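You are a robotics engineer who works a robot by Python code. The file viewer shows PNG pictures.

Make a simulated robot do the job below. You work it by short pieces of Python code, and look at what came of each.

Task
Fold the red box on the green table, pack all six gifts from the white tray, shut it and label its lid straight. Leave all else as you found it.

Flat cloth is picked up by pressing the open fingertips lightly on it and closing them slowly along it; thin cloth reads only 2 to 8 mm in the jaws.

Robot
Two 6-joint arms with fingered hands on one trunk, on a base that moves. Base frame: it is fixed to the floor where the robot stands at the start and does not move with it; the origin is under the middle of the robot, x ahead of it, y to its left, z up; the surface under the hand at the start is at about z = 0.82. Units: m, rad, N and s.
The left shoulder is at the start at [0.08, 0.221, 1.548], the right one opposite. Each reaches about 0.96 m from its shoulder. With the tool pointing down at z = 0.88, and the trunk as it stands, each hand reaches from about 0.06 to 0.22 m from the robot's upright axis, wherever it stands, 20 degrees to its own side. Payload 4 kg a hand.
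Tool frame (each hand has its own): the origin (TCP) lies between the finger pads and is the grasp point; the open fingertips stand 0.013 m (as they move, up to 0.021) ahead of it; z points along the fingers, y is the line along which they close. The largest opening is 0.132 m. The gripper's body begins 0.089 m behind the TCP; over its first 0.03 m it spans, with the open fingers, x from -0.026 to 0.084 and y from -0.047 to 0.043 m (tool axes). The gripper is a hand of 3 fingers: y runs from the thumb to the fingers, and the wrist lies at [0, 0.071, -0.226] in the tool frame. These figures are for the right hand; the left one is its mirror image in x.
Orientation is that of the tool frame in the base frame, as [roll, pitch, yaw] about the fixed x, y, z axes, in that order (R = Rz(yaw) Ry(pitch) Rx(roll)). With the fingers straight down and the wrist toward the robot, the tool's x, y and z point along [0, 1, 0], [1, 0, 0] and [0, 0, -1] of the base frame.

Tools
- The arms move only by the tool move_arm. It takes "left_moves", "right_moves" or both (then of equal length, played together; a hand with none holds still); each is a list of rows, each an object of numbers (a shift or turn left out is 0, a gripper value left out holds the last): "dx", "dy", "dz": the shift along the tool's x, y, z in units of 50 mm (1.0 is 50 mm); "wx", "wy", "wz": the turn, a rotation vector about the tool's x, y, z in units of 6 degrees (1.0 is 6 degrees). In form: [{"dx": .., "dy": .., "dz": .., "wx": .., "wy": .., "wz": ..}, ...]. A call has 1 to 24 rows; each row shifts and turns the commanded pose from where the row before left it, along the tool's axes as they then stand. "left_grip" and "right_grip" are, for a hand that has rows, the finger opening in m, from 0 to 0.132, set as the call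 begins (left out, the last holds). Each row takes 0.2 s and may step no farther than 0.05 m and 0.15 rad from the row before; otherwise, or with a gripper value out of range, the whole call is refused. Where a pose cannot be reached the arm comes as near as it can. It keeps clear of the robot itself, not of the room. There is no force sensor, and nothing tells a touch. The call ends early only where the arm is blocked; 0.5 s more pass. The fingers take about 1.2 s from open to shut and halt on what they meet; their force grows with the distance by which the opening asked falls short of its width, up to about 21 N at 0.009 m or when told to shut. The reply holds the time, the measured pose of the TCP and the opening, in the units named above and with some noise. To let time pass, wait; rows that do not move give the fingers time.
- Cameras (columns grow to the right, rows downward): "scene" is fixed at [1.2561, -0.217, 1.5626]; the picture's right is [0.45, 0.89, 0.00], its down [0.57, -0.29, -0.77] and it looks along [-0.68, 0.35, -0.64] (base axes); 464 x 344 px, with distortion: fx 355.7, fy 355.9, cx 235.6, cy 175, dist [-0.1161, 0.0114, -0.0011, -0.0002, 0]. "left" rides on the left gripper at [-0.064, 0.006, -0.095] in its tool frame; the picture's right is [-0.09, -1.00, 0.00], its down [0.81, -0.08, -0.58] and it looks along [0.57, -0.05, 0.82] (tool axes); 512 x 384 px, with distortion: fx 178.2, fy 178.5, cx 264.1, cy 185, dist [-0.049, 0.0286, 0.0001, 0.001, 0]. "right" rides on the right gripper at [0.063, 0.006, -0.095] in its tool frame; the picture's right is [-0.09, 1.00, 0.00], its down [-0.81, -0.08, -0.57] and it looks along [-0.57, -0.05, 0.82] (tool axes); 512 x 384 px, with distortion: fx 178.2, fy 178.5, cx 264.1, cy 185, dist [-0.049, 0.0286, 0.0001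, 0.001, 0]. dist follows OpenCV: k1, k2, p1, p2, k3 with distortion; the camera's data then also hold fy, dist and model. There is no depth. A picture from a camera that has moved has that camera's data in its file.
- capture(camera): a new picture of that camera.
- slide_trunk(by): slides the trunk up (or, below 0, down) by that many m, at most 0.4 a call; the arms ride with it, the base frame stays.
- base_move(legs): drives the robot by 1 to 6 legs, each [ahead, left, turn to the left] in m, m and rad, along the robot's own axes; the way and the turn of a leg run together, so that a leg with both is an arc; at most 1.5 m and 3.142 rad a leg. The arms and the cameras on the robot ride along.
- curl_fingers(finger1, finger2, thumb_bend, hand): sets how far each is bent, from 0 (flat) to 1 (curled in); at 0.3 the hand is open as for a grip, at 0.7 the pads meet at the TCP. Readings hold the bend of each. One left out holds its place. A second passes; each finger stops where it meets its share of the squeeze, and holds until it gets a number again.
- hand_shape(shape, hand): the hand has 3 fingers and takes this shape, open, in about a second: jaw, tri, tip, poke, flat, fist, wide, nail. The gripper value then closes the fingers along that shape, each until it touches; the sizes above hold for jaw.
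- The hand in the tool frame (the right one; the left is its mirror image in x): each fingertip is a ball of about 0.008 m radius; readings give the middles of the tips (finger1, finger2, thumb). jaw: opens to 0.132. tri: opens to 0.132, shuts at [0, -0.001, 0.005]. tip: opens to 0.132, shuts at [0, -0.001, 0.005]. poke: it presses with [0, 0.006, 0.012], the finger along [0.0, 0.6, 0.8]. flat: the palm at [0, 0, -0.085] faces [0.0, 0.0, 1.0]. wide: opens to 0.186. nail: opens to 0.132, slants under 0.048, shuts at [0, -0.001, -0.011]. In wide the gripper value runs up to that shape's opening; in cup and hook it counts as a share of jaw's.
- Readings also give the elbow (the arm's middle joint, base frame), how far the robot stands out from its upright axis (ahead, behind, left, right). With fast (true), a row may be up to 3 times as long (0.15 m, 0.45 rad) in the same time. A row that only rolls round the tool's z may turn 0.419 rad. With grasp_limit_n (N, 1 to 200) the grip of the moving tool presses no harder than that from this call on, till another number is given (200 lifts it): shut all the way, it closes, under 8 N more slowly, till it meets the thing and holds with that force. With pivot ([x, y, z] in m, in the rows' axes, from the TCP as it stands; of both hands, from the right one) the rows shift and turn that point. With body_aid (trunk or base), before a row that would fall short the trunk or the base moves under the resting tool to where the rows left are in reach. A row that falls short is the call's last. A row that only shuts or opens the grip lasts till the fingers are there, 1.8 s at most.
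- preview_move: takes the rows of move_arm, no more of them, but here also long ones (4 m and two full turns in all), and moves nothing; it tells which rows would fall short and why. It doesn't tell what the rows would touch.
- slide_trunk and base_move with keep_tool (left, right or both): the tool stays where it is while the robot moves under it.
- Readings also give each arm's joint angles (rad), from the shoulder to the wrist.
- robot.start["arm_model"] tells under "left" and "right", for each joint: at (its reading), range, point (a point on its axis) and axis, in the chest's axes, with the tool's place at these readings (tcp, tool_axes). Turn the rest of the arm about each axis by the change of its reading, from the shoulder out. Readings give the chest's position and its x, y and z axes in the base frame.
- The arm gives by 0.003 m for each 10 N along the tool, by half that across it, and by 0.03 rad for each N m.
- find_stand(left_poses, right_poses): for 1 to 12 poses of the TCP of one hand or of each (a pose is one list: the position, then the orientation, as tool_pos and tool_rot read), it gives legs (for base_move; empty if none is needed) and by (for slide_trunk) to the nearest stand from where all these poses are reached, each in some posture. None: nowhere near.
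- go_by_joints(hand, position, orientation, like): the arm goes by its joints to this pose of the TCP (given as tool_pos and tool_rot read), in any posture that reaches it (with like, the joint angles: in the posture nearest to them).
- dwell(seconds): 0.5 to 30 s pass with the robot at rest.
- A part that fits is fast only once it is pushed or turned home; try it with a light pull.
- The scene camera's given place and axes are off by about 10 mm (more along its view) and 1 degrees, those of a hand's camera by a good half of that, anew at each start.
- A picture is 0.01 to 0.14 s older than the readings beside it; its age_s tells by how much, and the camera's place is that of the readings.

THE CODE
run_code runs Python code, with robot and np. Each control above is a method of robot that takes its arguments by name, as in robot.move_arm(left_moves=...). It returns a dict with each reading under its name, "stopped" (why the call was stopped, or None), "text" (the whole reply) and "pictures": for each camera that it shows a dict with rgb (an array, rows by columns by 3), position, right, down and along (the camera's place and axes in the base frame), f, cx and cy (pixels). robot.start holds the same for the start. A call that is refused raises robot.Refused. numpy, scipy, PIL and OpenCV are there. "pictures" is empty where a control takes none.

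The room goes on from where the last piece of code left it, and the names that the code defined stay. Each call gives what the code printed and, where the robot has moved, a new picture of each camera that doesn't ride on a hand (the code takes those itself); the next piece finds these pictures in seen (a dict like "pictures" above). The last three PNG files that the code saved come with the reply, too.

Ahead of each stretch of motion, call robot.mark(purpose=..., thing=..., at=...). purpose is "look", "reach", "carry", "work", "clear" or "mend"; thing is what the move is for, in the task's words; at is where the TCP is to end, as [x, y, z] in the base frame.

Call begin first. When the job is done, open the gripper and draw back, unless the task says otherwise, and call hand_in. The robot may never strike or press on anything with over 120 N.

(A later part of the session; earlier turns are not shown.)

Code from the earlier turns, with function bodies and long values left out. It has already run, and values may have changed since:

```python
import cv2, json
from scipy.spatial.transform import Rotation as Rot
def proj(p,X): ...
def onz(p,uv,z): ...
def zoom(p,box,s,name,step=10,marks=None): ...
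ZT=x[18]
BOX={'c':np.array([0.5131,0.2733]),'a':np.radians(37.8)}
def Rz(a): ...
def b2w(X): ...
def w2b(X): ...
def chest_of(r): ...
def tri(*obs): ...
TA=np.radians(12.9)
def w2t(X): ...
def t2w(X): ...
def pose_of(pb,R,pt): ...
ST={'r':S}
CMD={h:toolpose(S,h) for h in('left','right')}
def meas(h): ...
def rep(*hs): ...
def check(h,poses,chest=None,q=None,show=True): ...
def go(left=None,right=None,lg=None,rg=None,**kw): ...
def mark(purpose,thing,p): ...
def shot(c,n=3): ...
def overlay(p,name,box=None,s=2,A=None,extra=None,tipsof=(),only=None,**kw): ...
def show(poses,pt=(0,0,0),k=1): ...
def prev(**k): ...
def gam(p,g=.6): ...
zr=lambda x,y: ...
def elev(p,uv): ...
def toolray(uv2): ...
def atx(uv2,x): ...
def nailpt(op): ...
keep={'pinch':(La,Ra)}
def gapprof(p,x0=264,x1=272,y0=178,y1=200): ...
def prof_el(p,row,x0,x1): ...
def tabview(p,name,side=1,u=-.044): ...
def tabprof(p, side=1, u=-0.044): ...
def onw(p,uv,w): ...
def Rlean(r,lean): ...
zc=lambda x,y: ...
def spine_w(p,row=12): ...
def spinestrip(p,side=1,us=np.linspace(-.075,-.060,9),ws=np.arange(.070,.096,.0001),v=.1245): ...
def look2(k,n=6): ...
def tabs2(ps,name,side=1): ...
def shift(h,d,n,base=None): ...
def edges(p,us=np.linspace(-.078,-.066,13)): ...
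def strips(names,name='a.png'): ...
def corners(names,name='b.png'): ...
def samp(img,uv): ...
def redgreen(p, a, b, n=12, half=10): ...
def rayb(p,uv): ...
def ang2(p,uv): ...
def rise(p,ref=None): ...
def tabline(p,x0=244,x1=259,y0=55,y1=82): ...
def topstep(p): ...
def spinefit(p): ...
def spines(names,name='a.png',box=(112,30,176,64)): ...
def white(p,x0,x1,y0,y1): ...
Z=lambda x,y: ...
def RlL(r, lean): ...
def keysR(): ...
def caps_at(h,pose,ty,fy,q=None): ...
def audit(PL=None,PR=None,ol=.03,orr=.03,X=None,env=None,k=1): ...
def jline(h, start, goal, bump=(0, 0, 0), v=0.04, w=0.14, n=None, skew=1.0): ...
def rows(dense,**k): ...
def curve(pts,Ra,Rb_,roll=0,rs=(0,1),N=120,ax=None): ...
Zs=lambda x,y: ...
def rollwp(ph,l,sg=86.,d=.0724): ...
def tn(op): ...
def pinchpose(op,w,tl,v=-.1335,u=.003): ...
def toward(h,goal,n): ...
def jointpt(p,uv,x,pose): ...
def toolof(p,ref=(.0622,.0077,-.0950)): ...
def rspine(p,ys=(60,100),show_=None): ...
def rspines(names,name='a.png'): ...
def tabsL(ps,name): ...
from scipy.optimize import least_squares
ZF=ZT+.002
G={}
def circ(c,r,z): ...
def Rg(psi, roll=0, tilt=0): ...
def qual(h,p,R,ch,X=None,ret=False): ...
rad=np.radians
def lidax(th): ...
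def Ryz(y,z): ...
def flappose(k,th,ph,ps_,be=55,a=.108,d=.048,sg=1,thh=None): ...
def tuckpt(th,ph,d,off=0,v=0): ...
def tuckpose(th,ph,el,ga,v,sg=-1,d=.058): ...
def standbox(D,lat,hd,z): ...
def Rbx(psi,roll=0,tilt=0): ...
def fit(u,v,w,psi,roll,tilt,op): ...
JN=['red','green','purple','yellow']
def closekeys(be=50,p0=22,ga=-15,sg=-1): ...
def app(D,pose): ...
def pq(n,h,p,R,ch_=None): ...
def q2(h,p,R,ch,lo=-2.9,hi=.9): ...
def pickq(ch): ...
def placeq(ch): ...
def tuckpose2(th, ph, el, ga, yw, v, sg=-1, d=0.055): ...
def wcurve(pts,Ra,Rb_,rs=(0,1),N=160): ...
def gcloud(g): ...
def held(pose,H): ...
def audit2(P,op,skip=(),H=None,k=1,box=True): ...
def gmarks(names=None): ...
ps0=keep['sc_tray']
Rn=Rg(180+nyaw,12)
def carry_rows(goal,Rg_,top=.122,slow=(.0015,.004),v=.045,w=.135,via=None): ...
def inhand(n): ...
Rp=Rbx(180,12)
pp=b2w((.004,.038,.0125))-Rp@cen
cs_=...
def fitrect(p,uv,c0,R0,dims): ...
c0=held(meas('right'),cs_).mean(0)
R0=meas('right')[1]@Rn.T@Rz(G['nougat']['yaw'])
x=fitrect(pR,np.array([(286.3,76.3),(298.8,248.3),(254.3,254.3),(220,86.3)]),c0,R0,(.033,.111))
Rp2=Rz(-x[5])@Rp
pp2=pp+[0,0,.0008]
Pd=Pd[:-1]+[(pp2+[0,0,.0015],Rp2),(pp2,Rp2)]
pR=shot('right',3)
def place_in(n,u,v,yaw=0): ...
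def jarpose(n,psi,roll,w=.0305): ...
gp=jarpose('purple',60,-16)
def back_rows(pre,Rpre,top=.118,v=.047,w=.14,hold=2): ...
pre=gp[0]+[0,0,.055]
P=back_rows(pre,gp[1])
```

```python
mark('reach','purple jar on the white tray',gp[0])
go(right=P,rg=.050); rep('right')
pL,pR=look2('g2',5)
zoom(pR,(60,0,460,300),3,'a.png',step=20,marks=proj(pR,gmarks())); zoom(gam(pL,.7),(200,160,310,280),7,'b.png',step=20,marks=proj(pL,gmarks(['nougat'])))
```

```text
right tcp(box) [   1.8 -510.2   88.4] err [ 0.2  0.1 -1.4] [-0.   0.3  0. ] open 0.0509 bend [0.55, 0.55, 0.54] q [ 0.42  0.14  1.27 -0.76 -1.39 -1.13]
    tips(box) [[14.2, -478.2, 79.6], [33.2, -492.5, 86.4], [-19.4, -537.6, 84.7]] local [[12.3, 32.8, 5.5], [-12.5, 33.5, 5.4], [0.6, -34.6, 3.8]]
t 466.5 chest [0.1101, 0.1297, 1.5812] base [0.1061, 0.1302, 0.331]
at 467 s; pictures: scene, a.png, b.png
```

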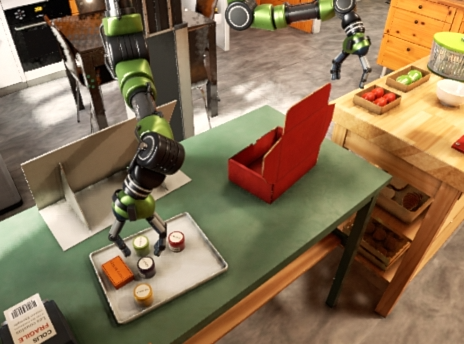

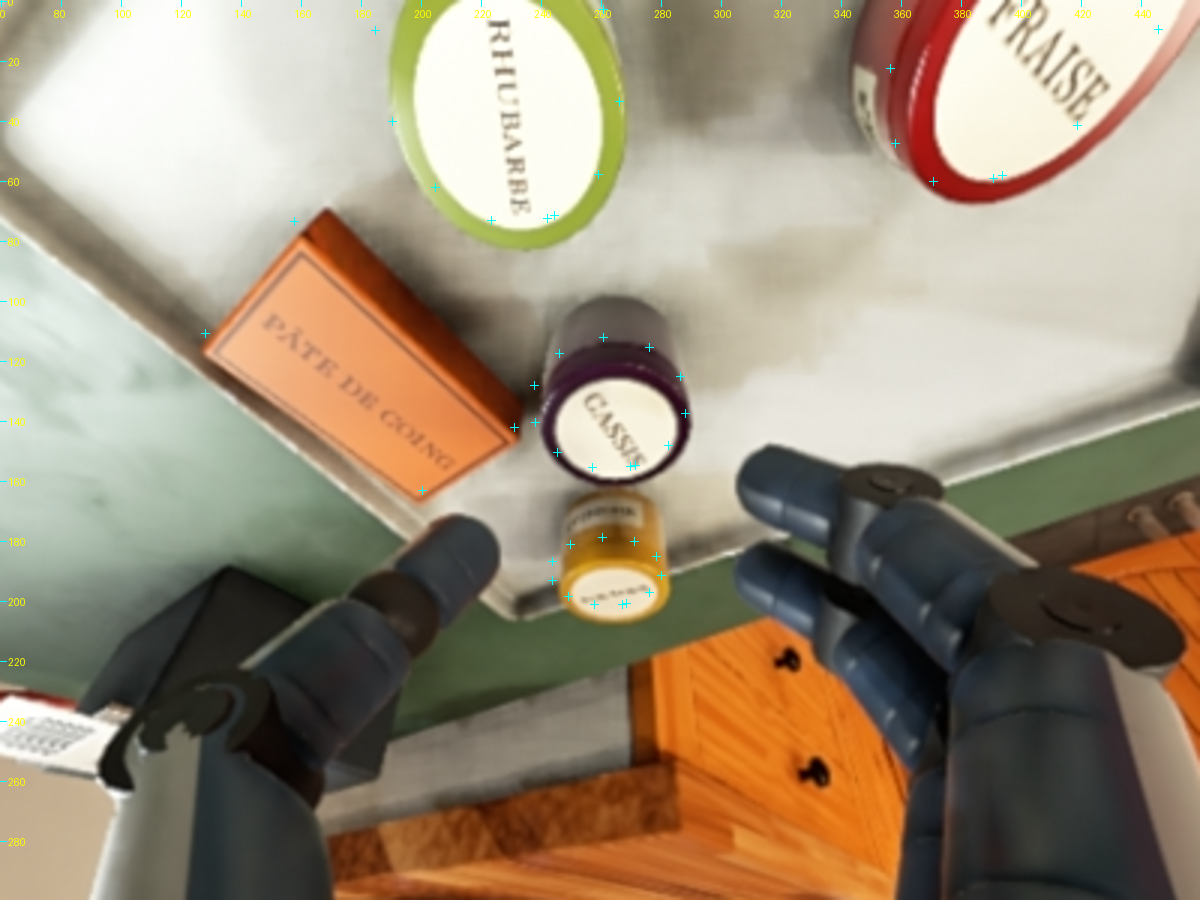

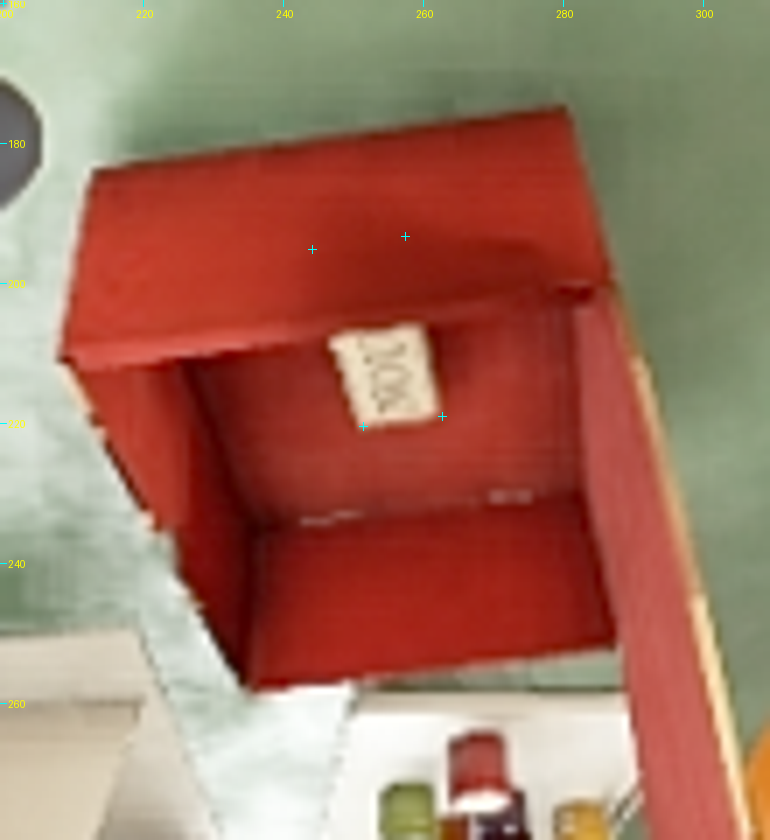

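```python
def discfit(p,n,z,thr=None,rad_=.0175):
    # outline of the white label on the lid, fitted as a circle at height z
    g=G[n]; uv0=proj(p,np.r_[g['c'],z]); f=p['rgb'].astype(float); mn=f.min(2); rr=np.linalg.norm(proj(p,circ(g['c'],.024,z))-uv0,axis=1).max()
    yy,xx=np.mgrid[:f.shape[0],:f.shape[1]]; near=np.hypot(xx-uv0[0],yy-uv0[1])<rr*.5
    t=thr or np.percentile(mn[near],85)*.78; m=(mn>t).astype(np.uint8); m=cv2.morphologyEx(m,cv2.MORPH_OPEN,np.ones((2,2),np.uint8)) if False else m
    nl,lab=cv2.connectedComponents(m,connectivity=4); l=np.bincount(lab[near&(m>0)]).argmax(); c=max(cv2.findContours((lab==l).astype(np.uint8),cv2.RETR_EXTERNAL,cv2.CHAIN_APPROX_NONE)[0],key=len)
    c=cv2.convexHull(c)[:,0].astype(float); c=c[(c[:,1]>1)&(c[:,0]>1)&(c[:,0]<510)]; X_=onz(p,c,z)[:,:2]
    s=least_squares(lambda x:np.linalg.norm(X_-x[:2],axis=1)-x[2],np.r_[g['c'],rad_],loss='soft_l1',f_scale=.0005); return s.x,np.abs(s.fun).max()
for n,uv in(('purple',(145,262.7)),('yellow',(141.7,290.7)),('green',(140,241)),('red',(175.7,237.3))):
    for z in(.856,.861):
        x,e=discfit(pR,n,z); print(n,z,np.round(x,4),round(e,4),'scene',np.round(onz(ps0,[uv],z)[0,:2],4))
print(discfit(keep['g0'],'red',.856),discfit(keep['g0'],'red',.861))
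for a,b in[((100.8,264.8),(127,116.5)),((118,254.8),(160,77.5)),((133,274.6),(232.7,145.5)),((115.7,285.2),(199,167))]: print(tri((ps0,a),(pR,b)))
zoom(pR,(220,90,310,215),8,'a.png',step=10)
```

```text
purple 0.856 [ 0.7258 -0.1794  0.0169] 0.0002 scene [ 0.7168 -0.1781]
purple 0.861 [ 0.7222 -0.178   0.0162] 0.0002 scene [ 0.7206 -0.1784]
yellow 0.856 [ 0.7995 -0.2093  0.0163] 0.0006 scene [ 0.7872 -0.2069]
yellow 0.861 [ 0.7929 -0.2067  0.0157] 0.0006 scene [ 0.7906 -0.207 ]
green 0.856 [ 0.6525 -0.1718  0.0171] 0.0001 scene [ 0.647  -0.1706]
green 0.861 [ 0.6518 -0.1708  0.0164] 0.0001 scene [ 0.6514 -0.1709]
red 0.856 [ 0.6795 -0.0801  0.0174] 0.0028 scene [ 0.6753 -0.085 ]
red 0.861 [ 0.7121 -0.1035  0.0688] 0.0164 scene [ 0.6795 -0.086 ]
(array([ 0.6727, -0.0836,  0.0168]), np.float64(0.00023328641399828626)) (array([ 0.6748, -0.0845,  0.0162]), np.float64(0.0002368277146429995))
(array([ 0.6651, -0.2782,  0.8427]), np.float64(0.0008))
(array([ 0.6531, -0.2317,  0.8409]), np.float64(0.0003))
(array([ 0.7263, -0.2131,  0.8412]), np.float64(0.0001))
(array([ 0.7371, -0.259 ,  0.8424]), np.float64(0.0015))
at 467 s; pictures: a.png
```

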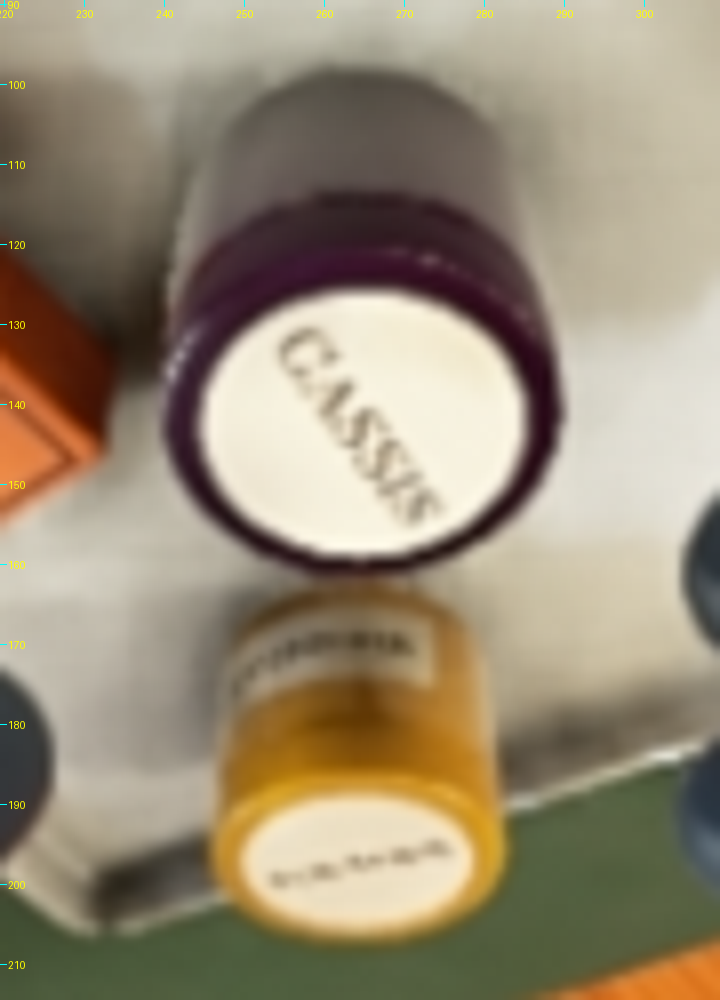

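```python
ZF=ZT+.004
for n,c in(('purple',(.7216,-.178)),('yellow',(.7915,-.2067)),('green',(.6517,-.1708)),('red',(.677,-.0852))): G[n].update(c=np.array(c),top=.8617,r=.0204)
G['orange'].update(c=np.array([.6954,-.2455]),top=.8418,dx=.075,dy=.0475)
def pick(n,gp,op,lim=12,audit_=True):
    Pd=rows(wcurve([CMD['right'][0],gp[0]+[0,0,.025],gp[0]],CMD['right'][1],gp[1],rs=(0,.5)),v=.018); check('right',Pd); audit2(Pd,op,skip=(n,),box=False)
    go(right=Pd,rg=op); go(right=[CMD['right']],rg=0.,grasp_limit_n=lim); rep('right')
    pR=shot('right',3); keep['h'+n]=pR; zoom(pR,(100,0,420,300),3,'a.png',step=20,marks=proj(pR,gmarks()))
gp=jarpose('purple',60,-16,w=.033); pick('purple',gp,.056)
```

```text
right 5 rows: ik err 0.0000 margin 0.63 max step 0.07 stand clear 0.043 (row 4) min|q6| 1.26 end q [ 0.41  0.22  1.01 -0.79 -1.26 -0.99]
{'red': (0.03, 'f0a', 4), 'orange': (0.003, 'th2', 4)}
right tcp(box) [   5.3 -510.6   37.7] err [-0.1  1.1  0.4] [-0.   0.3  0. ] open 0.034 bend [0.59, 0.6, 0.6] q [ 0.42  0.22  1.02 -0.79 -1.26 -1.  ]
    tips(box) [[13.7, -483.7, 28.8], [31.4, -499.3, 35.5], [-8.4, -529.6, 33.8]] local [[12.2, 26.3, 5.7], [-12.3, 25.2, 5.6], [0.0, -23.4, 4.2]]
t 469.9 chest [0.1101, 0.1298, 1.5812] base [0.1061, 0.1302, 0.331]
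at 470 s; pictures: scene, a.png
```

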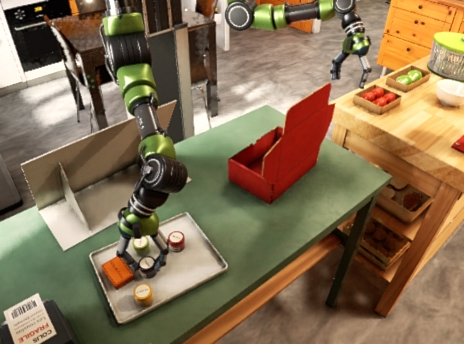

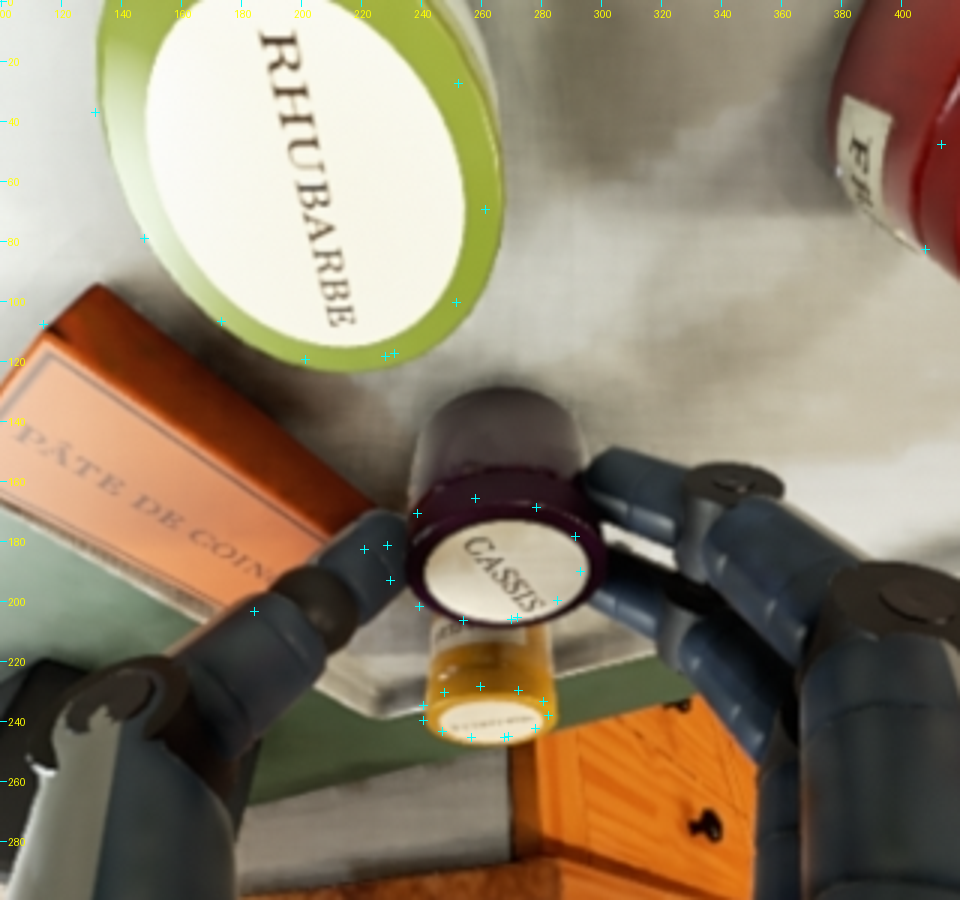

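```python
def jar_to(n,u,v,psi,roll,do=True,dz=-.0003):
    x,e=discfit(keep['h'+n],n,G[n]['top']); pm,Rm=meas('right'); cen=(np.r_[x[:2],G[n]['top']]-pm)@Rm; print('disc',np.round(x,4),round(e,4),'in hand',np.round(cen*1000,1))
    G[n]['c']=x[:2]; H=inhand(n); Rp=Rbx(psi,roll); pp=np.r_[b2w((u,v,0))[:2],0]-Rp@cen; pp[2]=CMD['right'][0][2]+dz; print('place',np.round(w2b(pp)*1000,1))
    p0,R0=CMD['right']; ts=w2t(p0); gb=w2b(pp); top=.14
    pts=[p0,np.r_[p0[:2],ZT+.085],t2w([ts[0]+(.62-ts[0])*.3,ts[1]+.06,ZT+top-.02]),b2w((gb[0]*.2-.005,-.19,top)),b2w((gb[0]*.6,min(gb[1]-.045,-.075),top-.003)),np.r_[pp[:2],ZT+.10],pp+[0,0,.03],pp+[0,0,.012]]
    P=[(p0+[0,0,.003],R0)]+rows(wcurve([pts[0]+[0,0,.003]]+pts[1:],R0,Rp,rs=(.1,.75)),v=.043,w=.135)+[(pp+[0,0,.005],Rp),(pp+[0,0,.0015],Rp),(pp,Rp)]
    check('right',P); audit2(P[2:-3],.036,skip=(n,),H=H); show(P); prev(right=P); return P,cen
P,cen=jar_to('purple',.052,.045,100,-16)
```

```text
disc [ 0.7264 -0.175   0.0167] 0.0007 in hand [-6.8  3.  -3. ]
place [46.9 41.  37. ]
right 22 rows: ik err 0.0000 margin 0.36 max step 0.20 stand clear 0.043 (row 0) min|q6| 1.26 end q [-0.79  0.45  0.66 -0.73 -1.39 -0.66]
{'box': (0.015, 'f1a', 16), 'nougat': (0.014, 'f0b', 16), 'held-box': (0.01, '', 16), 'held-green': (0.037, '', 0), 'held-yellow': (0.038, '', 0), 'held-nougat': (0.012, '', 16)}
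[[5, -512, 40], [5, -512, 59], [5, -509, 93], [3, -474, 113], [1, -435, 123], [-1, -394, 128], [-2, -354, 132], [-3, -313, 136], [-2, -272, 138], [0, -232, 139], [4, -191, 140], [12, -151, 140], [21, -111, 139], [29, -71, 137], [36, -32, 132], [42, 8, 123], [47, 41, 102], [47, 41, 67], [47, 41, 49], [47, 41, 42], [47, 41, 39], [47, 41, 37]]
every row is in reach
right
at 470 s; pictures: scene
```

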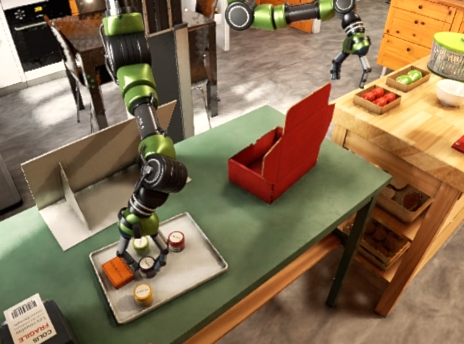

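```python
mark('carry','purple jar into the red box',P[-1][0])
go(right=P); rep('right'); pR=shot('right',3); keep['ppurple']=pR
x,e=discfit(pR,'purple',.8615) if False else (None,None)
place_in('purple',.052,.045); G['purple']['top']=.8615
overlay(gam(pR,.7),'a.png',s=2,extra=gmarks(['purple','nougat']))
```

```text
right tcp(box) [47.7 41.8 37. ] err [ 0.8  0.7 -0. ] [-0.2  0.3  0.1] open 0.034 bend [0.59, 0.6, 0.6] q [-0.78  0.43  0.69 -0.73 -1.4  -0.67]
    tips(box) [[33.1, 65.8, 28.1], [55.9, 67.2, 36.3], [52.9, 18.9, 33.0]] local [[12.2, 26.3, 5.7], [-11.8, 23.6, 4.0], [0.0, -23.4, 4.2]]
t 475.4 chest [0.1093, 0.132, 1.5819] base [0.1061, 0.1302, 0.331]
at 475 s; pictures: scene, a.png
```

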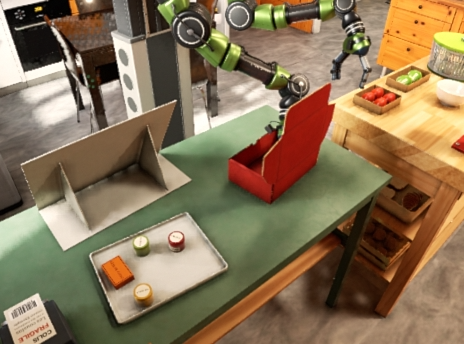

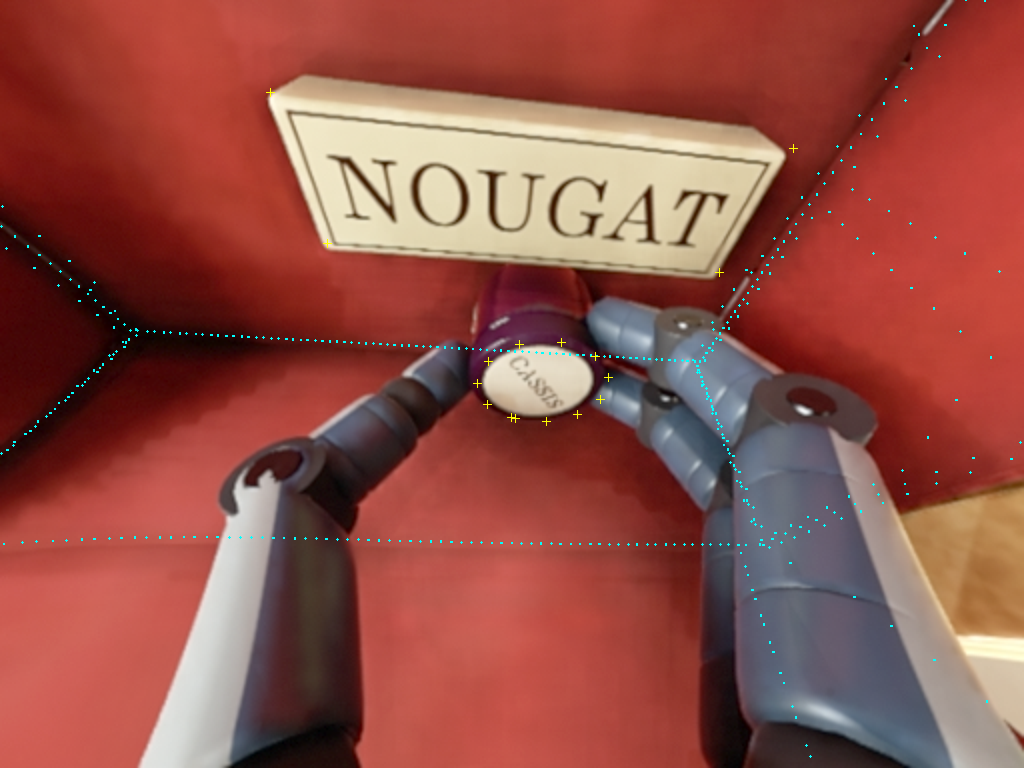

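```python
chn=chest_of(ST['r'])
for psi in(70,85,100):
    for ro in(0,5):
        gp=jarpose('green',psi,ro,w=.033); pq((psi,ro),'right',*gp,chn); audit2([gp],.056,skip=('green',),box=False)
for psi,ro in((90,0),(90,5),(83,3)):
    P_=[pose_of((-.043,.042,.033),Rbx(psi,ro),(0,0,.0045))]; pq((psi,ro),'right',*P_[0],chn); audit2(P_+[(P_[0][0]+[0,0,z],P_[0][1]) for z in(.02,.04,.06,.09)],.050)
gp=jarpose('green',75,3,w=.033); pre=gp[0]+[0,0,.055]; P=back_rows(pre,gp[1],top=.122); check('right',P); audit2(P[:8],.050,skip=('purple',)); audit2(P[8:],.05); show(P); prev(right=P)
```

```text
(70, 0)                [ 0.44  0.15  1.13 -0.72 -1.36 -1.37] elb 0.296 stand 0.033
{'stand': (0.031, 'fore', 0), 'rim': (0.038, 'th2', 0), 'red': (0.015, 'f1b', 0), 'orange': (0.019, 'th2', 0)}
(70, 5)                [ 0.44  0.21  1.04 -0.71 -1.4  -1.41] elb 0.319 stand 0.044
{'rim': (0.038, 'th2', 0), 'red': (0.015, 'f1b', 0), 'orange': (0.019, 'th2', 0)}
(85, 0)                [ 0.45  0.09  1.2  -0.73 -1.2  -1.58] elb 0.276 stand 0.023
{'stand': (0.021, 'fore', 0), 'rim': (0.034, 'f0b', 0), 'red': (0.016, 'f1b', 0), 'orange': (0.017, 'th2', 0)}
(85, 5)                [ 0.43  0.15  1.12 -0.74 -1.26 -1.62] elb 0.297 stand 0.034
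{'stand': (0.032, 'fore', 0), 'rim': (0.035, 'f0b', 0), 'red': (0.015, 'f1b', 0), 'orange': (0.017, 'th2', 0)}
(100, 0)               [ 0.47  0.04  1.26 -0.7  -1.03 -1.82] elb 0.258 stand 0.014
{'stand': (0.013, 'fore', 0), 'rim': (0.026, 'f0b', 0), 'red': (0.022, 'f1b', 0), 'orange': (0.017, 'th2', 0)}
(100, 5)               [ 0.44  0.09  1.2  -0.73 -1.1  -1.83] elb 0.277 stand 0.024
{'stand': (0.022, 'fore', 0), 'rim': (0.027, 'f0b', 0), 'red': (0.021, 'f1b', 0), 'orange': (0.017, 'th2', 0)}
(90, 0)                [-0.83  0.4   0.76 -0.48 -1.69 -0.72] elb 0.279 stand 0.130
{'box': (0.009, 'f0a', 0), 'nougat': (0.012, 'f1b', 0)}
(90, 5)                [-0.8   0.47  0.64 -0.44 -1.67 -0.77] elb 0.299 stand 0.146
{'box': (0.009, 'f0a', 0), 'nougat': (0.011, 'f1b', 0)}
(83, 3)                [-0.8   0.47  0.66 -0.4  -1.71 -0.65] elb 0.298 stand 0.144
{'box': (0.009, 'f0a', 0), 'nougat': (0.008, 'f1b', 0)}
right 17 rows: ik err 0.0000 margin 0.33 max step 0.23 stand clear 0.050 (row 16) min|q6| 1.39 end q [ 0.44  0.11  1.34 -0.7  -1.48 -1.59]
{'box': (0.011, 'f1a', 0), 'nougat': (0.005, 'f0b', 0)}
{'box': (0.028, 'f0b', 0), 'green': (0.038, 'f1b', 8)}
[[47, 41, 37], [47, 41, 37], [47, 41, 57], [45, 34, 92], [33, 1, 116], [23, -41, 119], [17, -84, 121], [11, -128, 122], [4, -171, 122], [-4, -214, 122], [-14, -256, 121], [-23, -299, 120], [-32, -341, 119], [-41, -384, 117], [-48, -426, 109], [-53, -462, 98], [-56, -480, 92]]
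every row is in reach
right
at 475 s; pictures: scene
```

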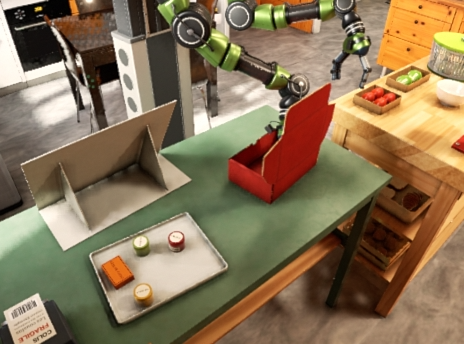

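```python
gp=jarpose('green',75,4,w=.033); pre=gp[0]+[0,0,.055]; P=back_rows(pre,gp[1],top=.122)
mark('reach','green jar on the white tray',gp[0])
go(right=P,rg=.050); rep('right')
pL,pR=look2('g3',4); print(discfit(pR,'green',.8617),G['green']['c'])
zoom(pR,(60,0,460,300),3,'a.png',step=20,marks=proj(pR,gmarks())); zoom(gam(pL,.7),(200,160,310,280),7,'b.png',step=20,marks=proj(pL,gmarks(['nougat','purple'])))
```

```text
right tcp(box) [ -56.8 -482.6   92.9] err [-1.  -2.4  0.4] [0.  0.1 0. ] open 0.0498 bend [0.55, 0.55, 0.55] q [ 0.45  0.12  1.35 -0.7  -1.49 -1.61]
    tips(box) [[-54.6, -447.5, 88.4], [-32.2, -456.9, 86.8], [-70.2, -513.6, 89.8]] local [[11.6, 33.0, 5.3], [-12.7, 33.4, 5.2], [-0.4, -33.8, 3.1]]
t 480.7 chest [0.1106, 0.1282, 1.582] base [0.1061, 0.1302, 0.331]
(array([ 0.6516, -0.1704,  0.0159]), np.float64(0.00024082971934017566)) [ 0.6517 -0.1708]
at 481 s; pictures: scene, a.png, b.png
```

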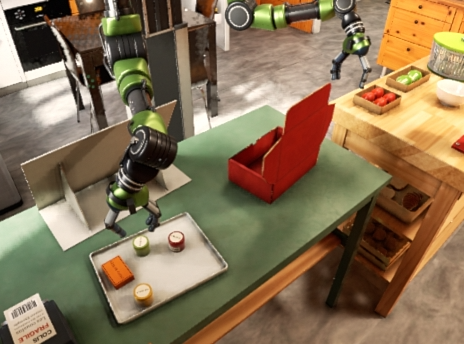

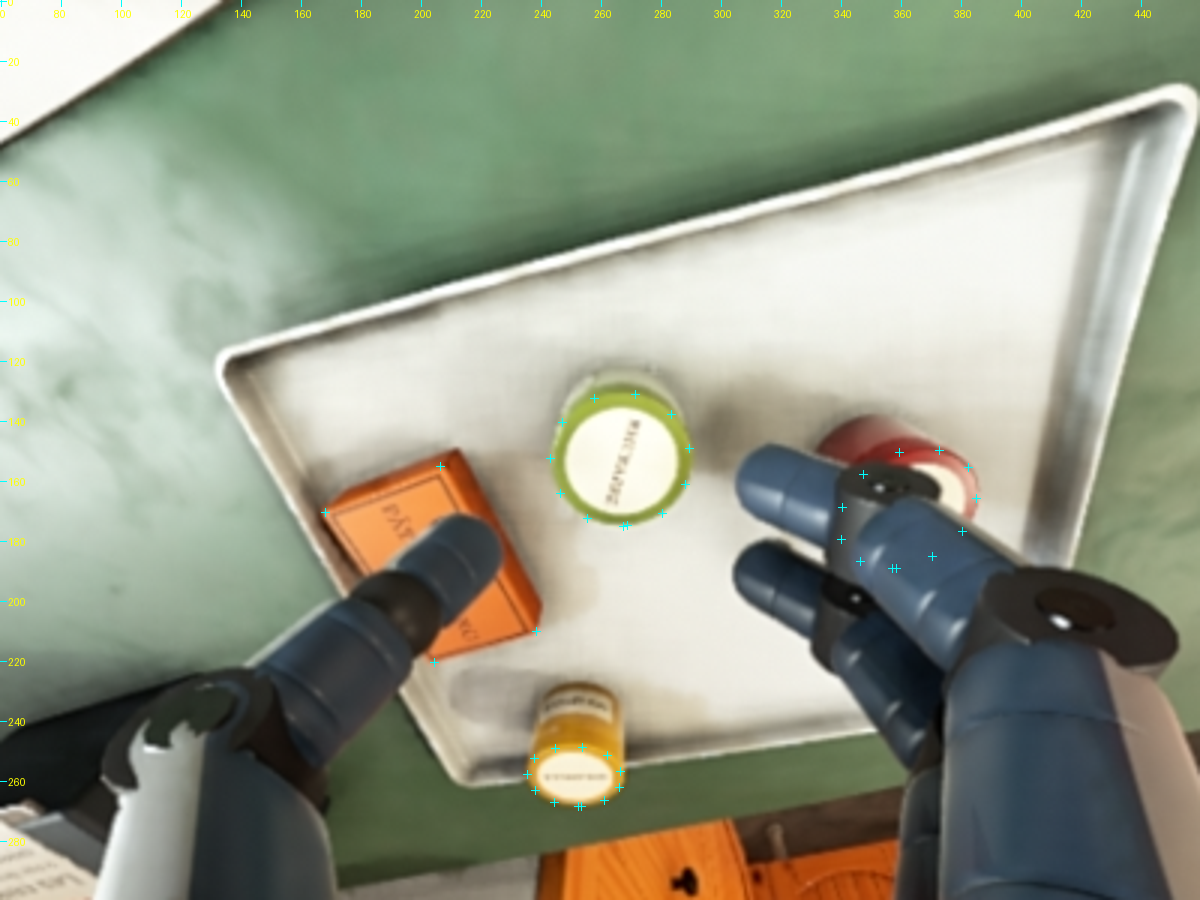

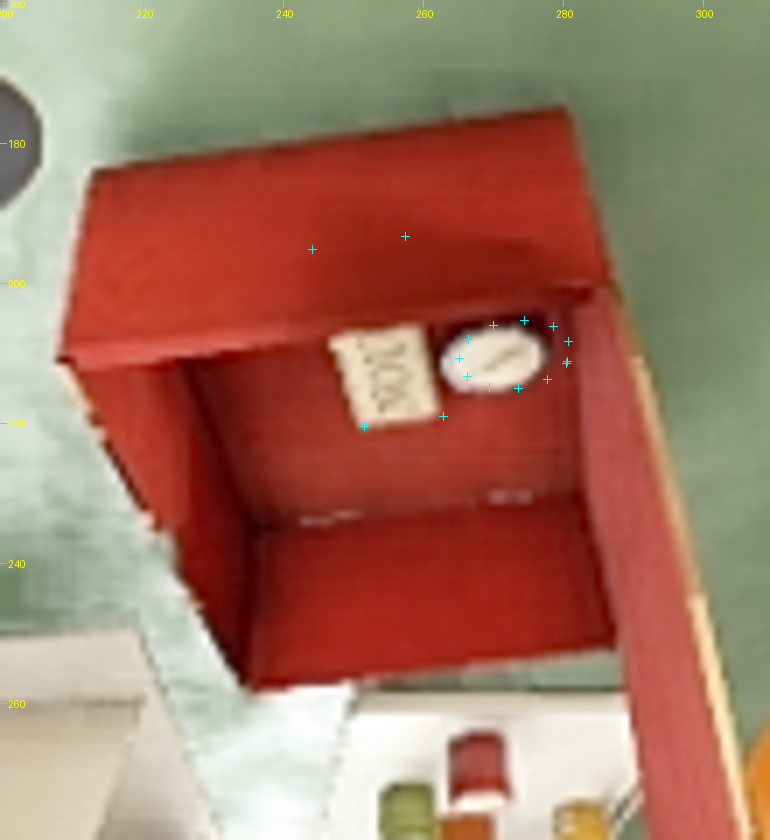

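```python
G['purple']['c']=b2w((.046,.043,0))[:2]
def jar_to(n,u,v,psi,roll,dz=-.0003):
    p=keep['h'+n]; x,e=discfit(p,n,G[n]['top']); pm,Rm=meas('right'); c=np.array(p['position']); T=c+(np.r_[x[:2],G[n]['top']]-c)*.016/x[2]; cen=(T-pm)@Rm; print('disc',np.round(x,4),round(e,4),'in hand',np.round(cen*1000,1),'top w',round(T[2]-ZT,4))
    G[n]['c']=T[:2]; H=inhand(n); Rp=Rbx(psi,roll); pp=np.r_[b2w((u,v,0))[:2],0]-Rp@cen; pp[2]=CMD['right'][0][2]+dz; print('place',np.round(w2b(pp)*1000,1))
    p0,R0=CMD['right']; ts=w2t(p0); gb=w2b(pp); top=.14
    pts=[p0,np.r_[p0[:2],ZT+.085],t2w([ts[0]+(.62-ts[0])*.3,ts[1]+.06,ZT+top-.02]),b2w((gb[0]*.3-.005,-.19,top)),b2w((gb[0]*.75,min(gb[1]-.04,-.075),top-.003)),np.r_[pp[:2],ZT+.10],pp+[0,0,.03],pp+[0,0,.012]]
    P=[(p0+[0,0,.003],R0)]+rows(wcurve([pts[0]+[0,0,.003]]+pts[1:],R0,Rp,rs=(.1,.75)),v=.043,w=.135)+[(pp+[0,0,.005],Rp),(pp+[0,0,.0015],Rp),(pp,Rp)]
    check('right',P); audit2(P[2:-3],.036,skip=(n,),H=H); show(P); prev(right=P); return P,cen
gp=jarpose('green',75,4,w=.033); gp=(gp[0]-gp[1]@[0,.001,0],gp[1]); pick('green',gp,.050)
P,cen=jar_to('green',-.043,.045,90,4)
```

```text
right 5 rows: ik err 0.0000 margin 0.53 max step 0.07 stand clear 0.036 (row 4) min|q6| 1.35 end q [ 0.43  0.17  1.1  -0.72 -1.35 -1.47]
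{'stand': (0.036, 'fore', 4), 'red': (0.017, 'f1b', 4), 'orange': (0.02, 'th2', 4)}
right tcp(box) [ -56.4 -480.4   36.4] err [-0.1  0.7 -1.1] [0.  0.1 0.1] open 0.0343 bend [0.6, 0.6, 0.59] q [ 0.44  0.17  1.1  -0.72 -1.35 -1.48]
    tips(box) [[-57.6, -452.6, 31.6], [-36.1, -462.7, 29.9], [-66.7, -503.4, 33.5]] local [[11.8, 25.0, 5.6], [-12.0, 24.3, 5.6], [0.1, -25.2, 2.9]]
t 483.6 chest [0.1107, 0.1282, 1.582] base [0.1061, 0.1302, 0.331]
disc [ 0.6536 -0.169   0.0153] 0.0111 in hand [-4.3  1.6 -2.2] top w 0.0383
place [-47.5  43.4  37.2]
right 21 rows: ik err 0.0000 margin 0.01 max step 0.18 stand clear 0.037 (row 0) min|q6| 1.36 end q [-0.82  0.46  0.67 -0.44 -1.68 -0.75]
{'box': (0.012, 'f0a', 15), 'nougat': (0.022, 'f1b', 15), 'held-box': (0.015, '', 15), 'held-nougat': (0.01, '', 15)}
[[-56, -481, 40], [-56, -481, 59], [-55, -478, 94], [-46, -443, 114], [-36, -404, 123], [-30, -363, 129], [-25, -322, 134], [-21, -281, 137], [-20, -239, 139], [-19, -197, 140], [-22, -156, 140], [-29, -115, 139], [-36, -74, 137], [-40, -33, 132], [-44, 8, 123], [-47, 43, 103], [-47, 43, 68], [-47, 43, 49], [-47, 43, 42], [-47, 43, 39], [-47, 43, 37]]
every row is in reach
right
at 484 s; pictures: scene, a.png
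```

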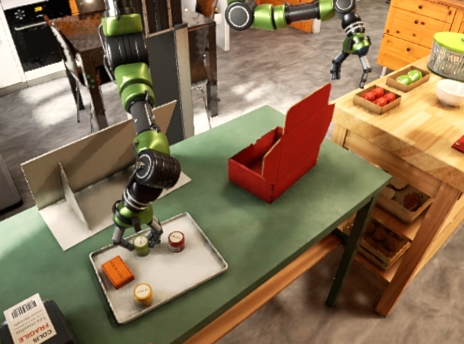

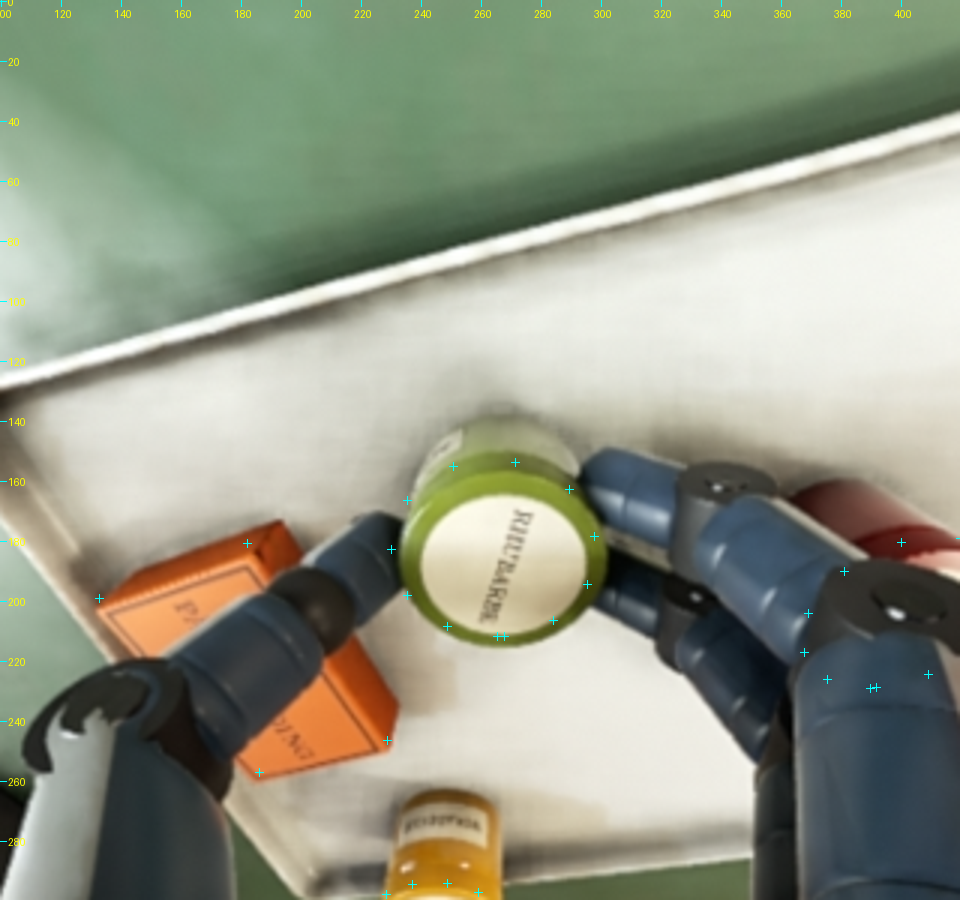

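```python
def jar_to(n,u,v,psi,roll,dz=-.0003,cen=None,top=.137):
    p0,R0=CMD['right']; cen=np.array([0,.0018,.0045])+np.array([0,0,.0095])@R0 if cen is None else cen
    G[n]['c']=(p0+R0@cen)[:2]; H=inhand(n); Rp=Rbx(psi,roll); pp=np.r_[b2w((u,v,0))[:2],0]-Rp@cen; pp[2]=p0[2]+dz; print('place',np.round(w2b(pp)*1000,1))
    ts=w2t(p0); gb=w2b(pp)
    pts=[p0+[0,0,.003],np.r_[p0[:2],ZT+.085],t2w([ts[0]+(.62-ts[0])*.3,ts[1]+.06,ZT+top-.02]),b2w((gb[0]*.3-.005,-.19,top)),b2w((gb[0]*.7,-.1,top-.002))]+([b2w((gb[0]*.92,gb[1]-.04,.112))] if v>0 else [])+[np.r_[pp[:2],ZT+(.08 if v>0 else .095)],pp+[0,0,.025],pp+[0,0,.012]]
    P=[(pts[0],R0)]+rows(wcurve(pts,R0,Rp,rs=(.1,.8)),v=.043,w=.135)+[(pp+[0,0,.005],Rp),(pp+[0,0,.0015],Rp),(pp,Rp)]
    check('right',P); audit2(P[2:-3],.036,skip=(n,),H=H); show(P); prev(right=P); return P,cen
P,cen=jar_to('green',-.042,.045,93,4)
```

```text
place [-41.6  43.2  37.2]
right 21 rows: ik err 0.0000 margin 0.06 max step 0.20 stand clear 0.037 (row 0) min|q6| 1.36 end q [-0.82  0.47  0.65 -0.47 -1.65 -0.79]
{'box': (0.011, 'f1a', 15), 'nougat': (0.019, 'f1b', 15), 'held-box': (0.015, '', 15), 'held-red': (0.038, '', 1), 'held-nougat': (0.008, '', 15)}
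[[-56, -481, 40], [-56, -481, 59], [-55, -478, 92], [-46, -444, 111], [-37, -405, 120], [-30, -366, 126], [-24, -326, 130], [-21, -286, 134], [-18, -245, 136], [-17, -205, 137], [-19, -164, 137], [-26, -124, 136], [-31, -84, 134], [-34, -44, 127], [-38, -5, 115], [-41, 31, 97], [-42, 43, 67], [-42, 43, 49], [-42, 43, 42], [-42, 43, 39], [-42, 43, 37]]
every row is in reach
right
at 484 s; pictures: scene
```

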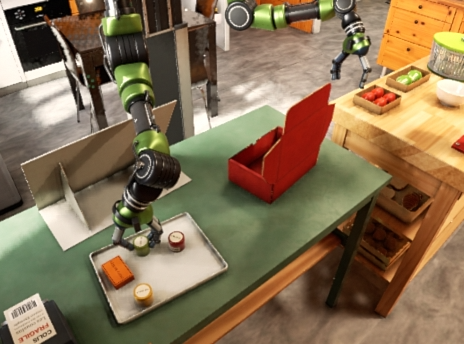

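```python
mark('carry','green jar into the red box',P[-1][0])
go(right=P); rep('right'); pR=shot('right',3); keep['pgreen']=pR
place_in('green',-.042,.045); G['green']['top']=.8615
overlay(gam(pR,.7),'a.png',s=2,extra=gmarks(['purple','nougat','green']))
oyaw=np.degrees(G['orange']['yaw']-TA)
# tray rim on the right, from the picture above the green jar
g3=keep['g3'][1]; rim=onz(g3,[(138,127),(160,166),(200,242)],.833); oc=np.r_[G['orange']['c'],.833]; print('rim centre line in the pack frame',np.round((rim-oc)@Rz(G['orange']['yaw'])*1000,1))
zoom(g3,(120,100,260,270),6,'b.png',step=10)
```

```text
right tcp(box) [-42.6  43.2  36.1] err [-1.   0.  -1.1] [-0.  0. -0.] open 0.0339 bend [0.6, 0.6, 0.59] q [-0.82  0.44  0.7  -0.47 -1.67 -0.8 ]
    tips(box) [[-56.1, 67.6, 31.3], [-32.3, 68.1, 29.7], [-41.6, 18.1, 33.2]] local [[11.8, 25.0, 5.6], [-12.0, 24.3, 5.6], [0.1, -25.2, 2.9]]
t 488.8 chest [0.108, 0.1322, 1.5808] base [0.1061, 0.1302, 0.331]
rim centre line in the pack frame [[-86.1 -29.5   0. ]
 [-43.2 -35.9   0. ]
 [ 77.6 -59.    0. ]]
at 489 s; pictures: scene, a.png, b.png
```

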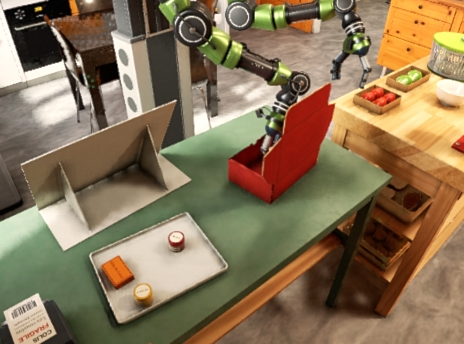

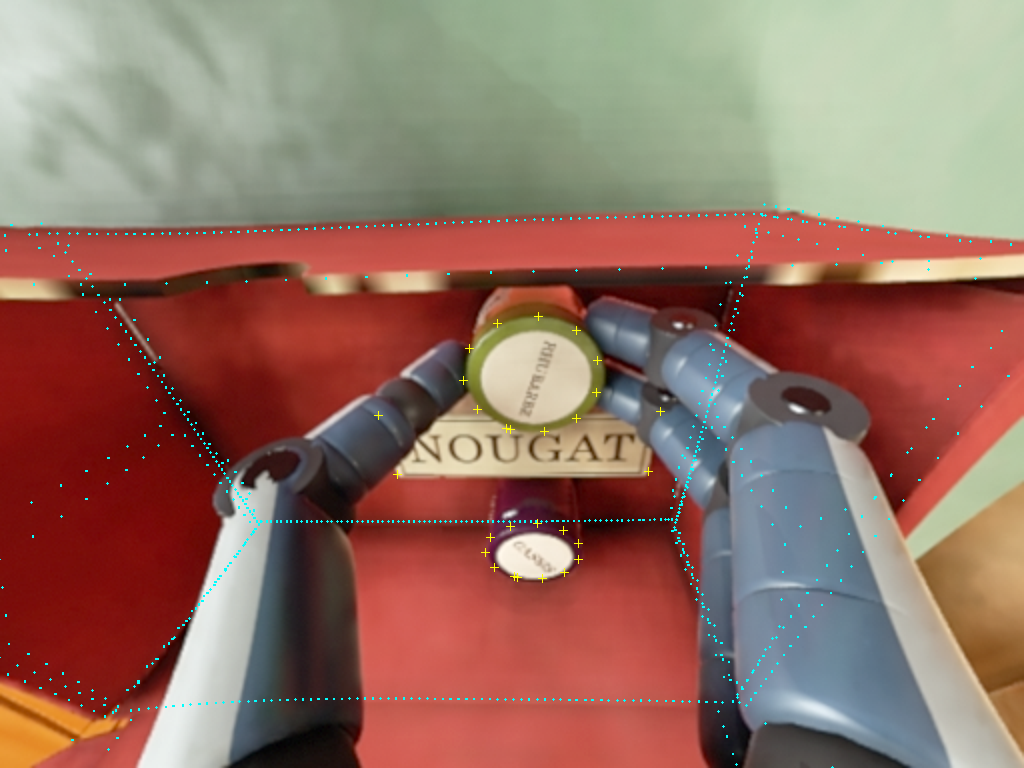

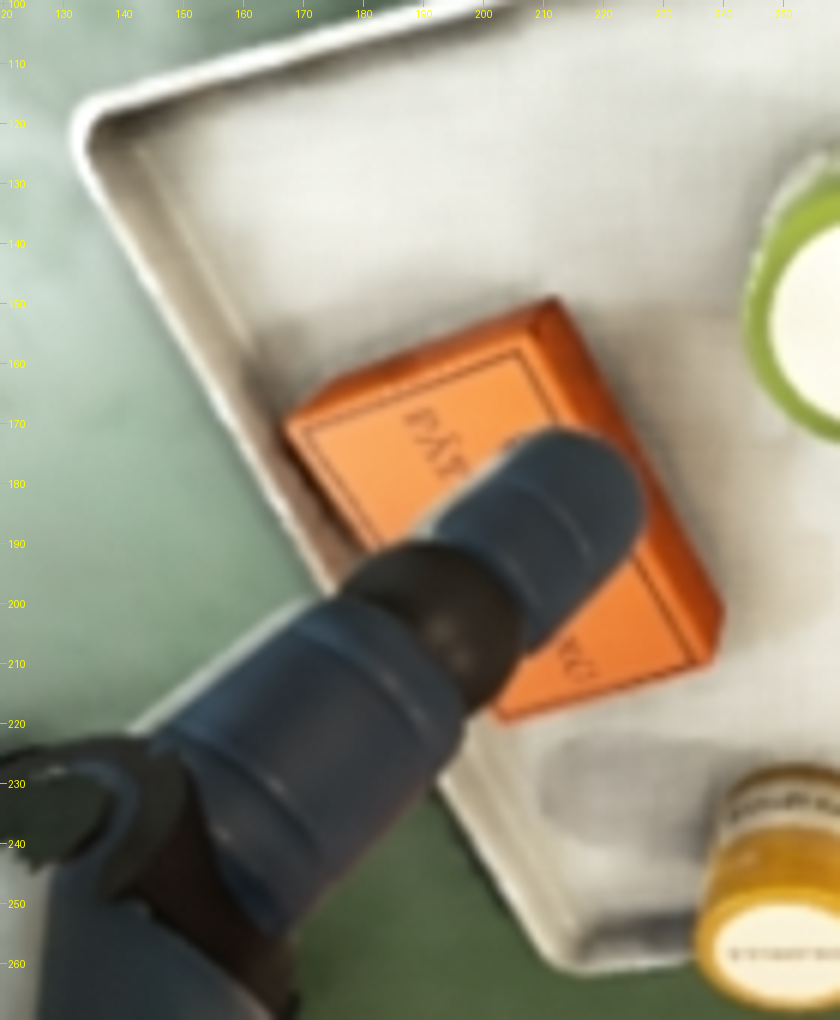

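```python
def orpose(ro=8):
    R=Rg(90+oyaw,ro); g=G['orange']; return np.r_[g['c'],ZT+.017]+Rz(g['yaw'])@[.004,.0015,0]-R@[0,-.0005,.0045],R
gp=orpose(); pq('pick','right',*gp,chn); audit2([gp],.055,skip=('orange',),box=False)
P_=[pose_of((.004,-.058,.017),Rbx(180,8),(0,0,.0045))]; pq('place','right',*P_[0],chn); audit2(P_+[(P_[0][0]+[0,0,z],P_[0][1]) for z in(.02,.04,.06,.09)],.057)
pre=gp[0]+[0,0,.06]; P=back_rows(pre,gp[1],top=.116); q=check('right',P); audit2(P[:8],.050,skip=('green',)); audit2(P[8:],.05); show(P); prev(right=P)
```

```text
pick                   [ 0.57  0.41  0.69 -0.82 -1.01 -1.69] elb 0.389 stand 0.075
{'rim': (-0.0, 'th2', 0)}
place                  [-0.61  0.07  1.17 -0.66 -0.79 -2.26] elb 0.230 stand 0.062
{'box': (0.005, 'f1b', 0), 'nougat': (0.026, 'f1b', 0)}
right 18 rows: ik err 0.0000 margin 0.10 max step 0.22 stand clear 0.053 (row 11) min|q6| 1.20 end q [ 0.57  0.3   1.05 -0.73 -1.2  -1.89]
{'box': (0.008, 'f1a', 0), 'nougat': (0.012, 'f1b', 0)}
{'box': (0.034, 'f1b', 0)}
[[-42, 43, 37], [-42, 43, 37], [-42, 43, 58], [-38, 33, 93], [-27, -7, 111], [-20, -52, 114], [-16, -98, 115], [-14, -143, 116], [-13, -189, 116], [-15, -235, 116], [-18, -281, 115], [-22, -327, 115], [-26, -372, 114], [-30, -418, 113], [-33, -464, 111], [-36, -509, 102], [-37, -545, 89], [-38, -565, 81]]
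every row is in reach
right
at 489 s; pictures: scene
```

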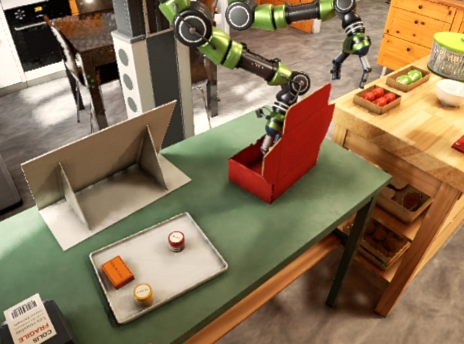

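```python
mark('reach','orange pack on the white tray',gp[0])
go(right=P,rg=.050); rep('right')
pL,pR=look2('g4',5)
zoom(pR,(160,60,380,280),5,'a.png',step=10,marks=proj(pR,gmarks())); zoom(gam(pL,.7),(200,160,310,280),7,'b.png',step=20,marks=proj(pL,gmarks(['nougat','purple','green'])))
```

```text
right tcp(box) [ -40.  -564.4   80.6] err [-1.7  0.3 -0.9] [-0.1  0.2  0.1] open 0.0494 bend [0.55, 0.55, 0.55] q [ 0.57  0.29  1.07 -0.72 -1.2  -1.9 ]
    tips(box) [[-48.3, -530.1, 77.6], [-24.5, -532.7, 72.8], [-45.0, -597.2, 76.9]] local [[11.9, 33.0, 4.7], [-12.4, 33.3, 6.0], [0.4, -33.2, 3.8]]
t 494.5 chest [0.1107, 0.1294, 1.5827] base [0.1061, 0.1302, 0.331]
at 494 s; pictures: scene, a.png, b.png
```

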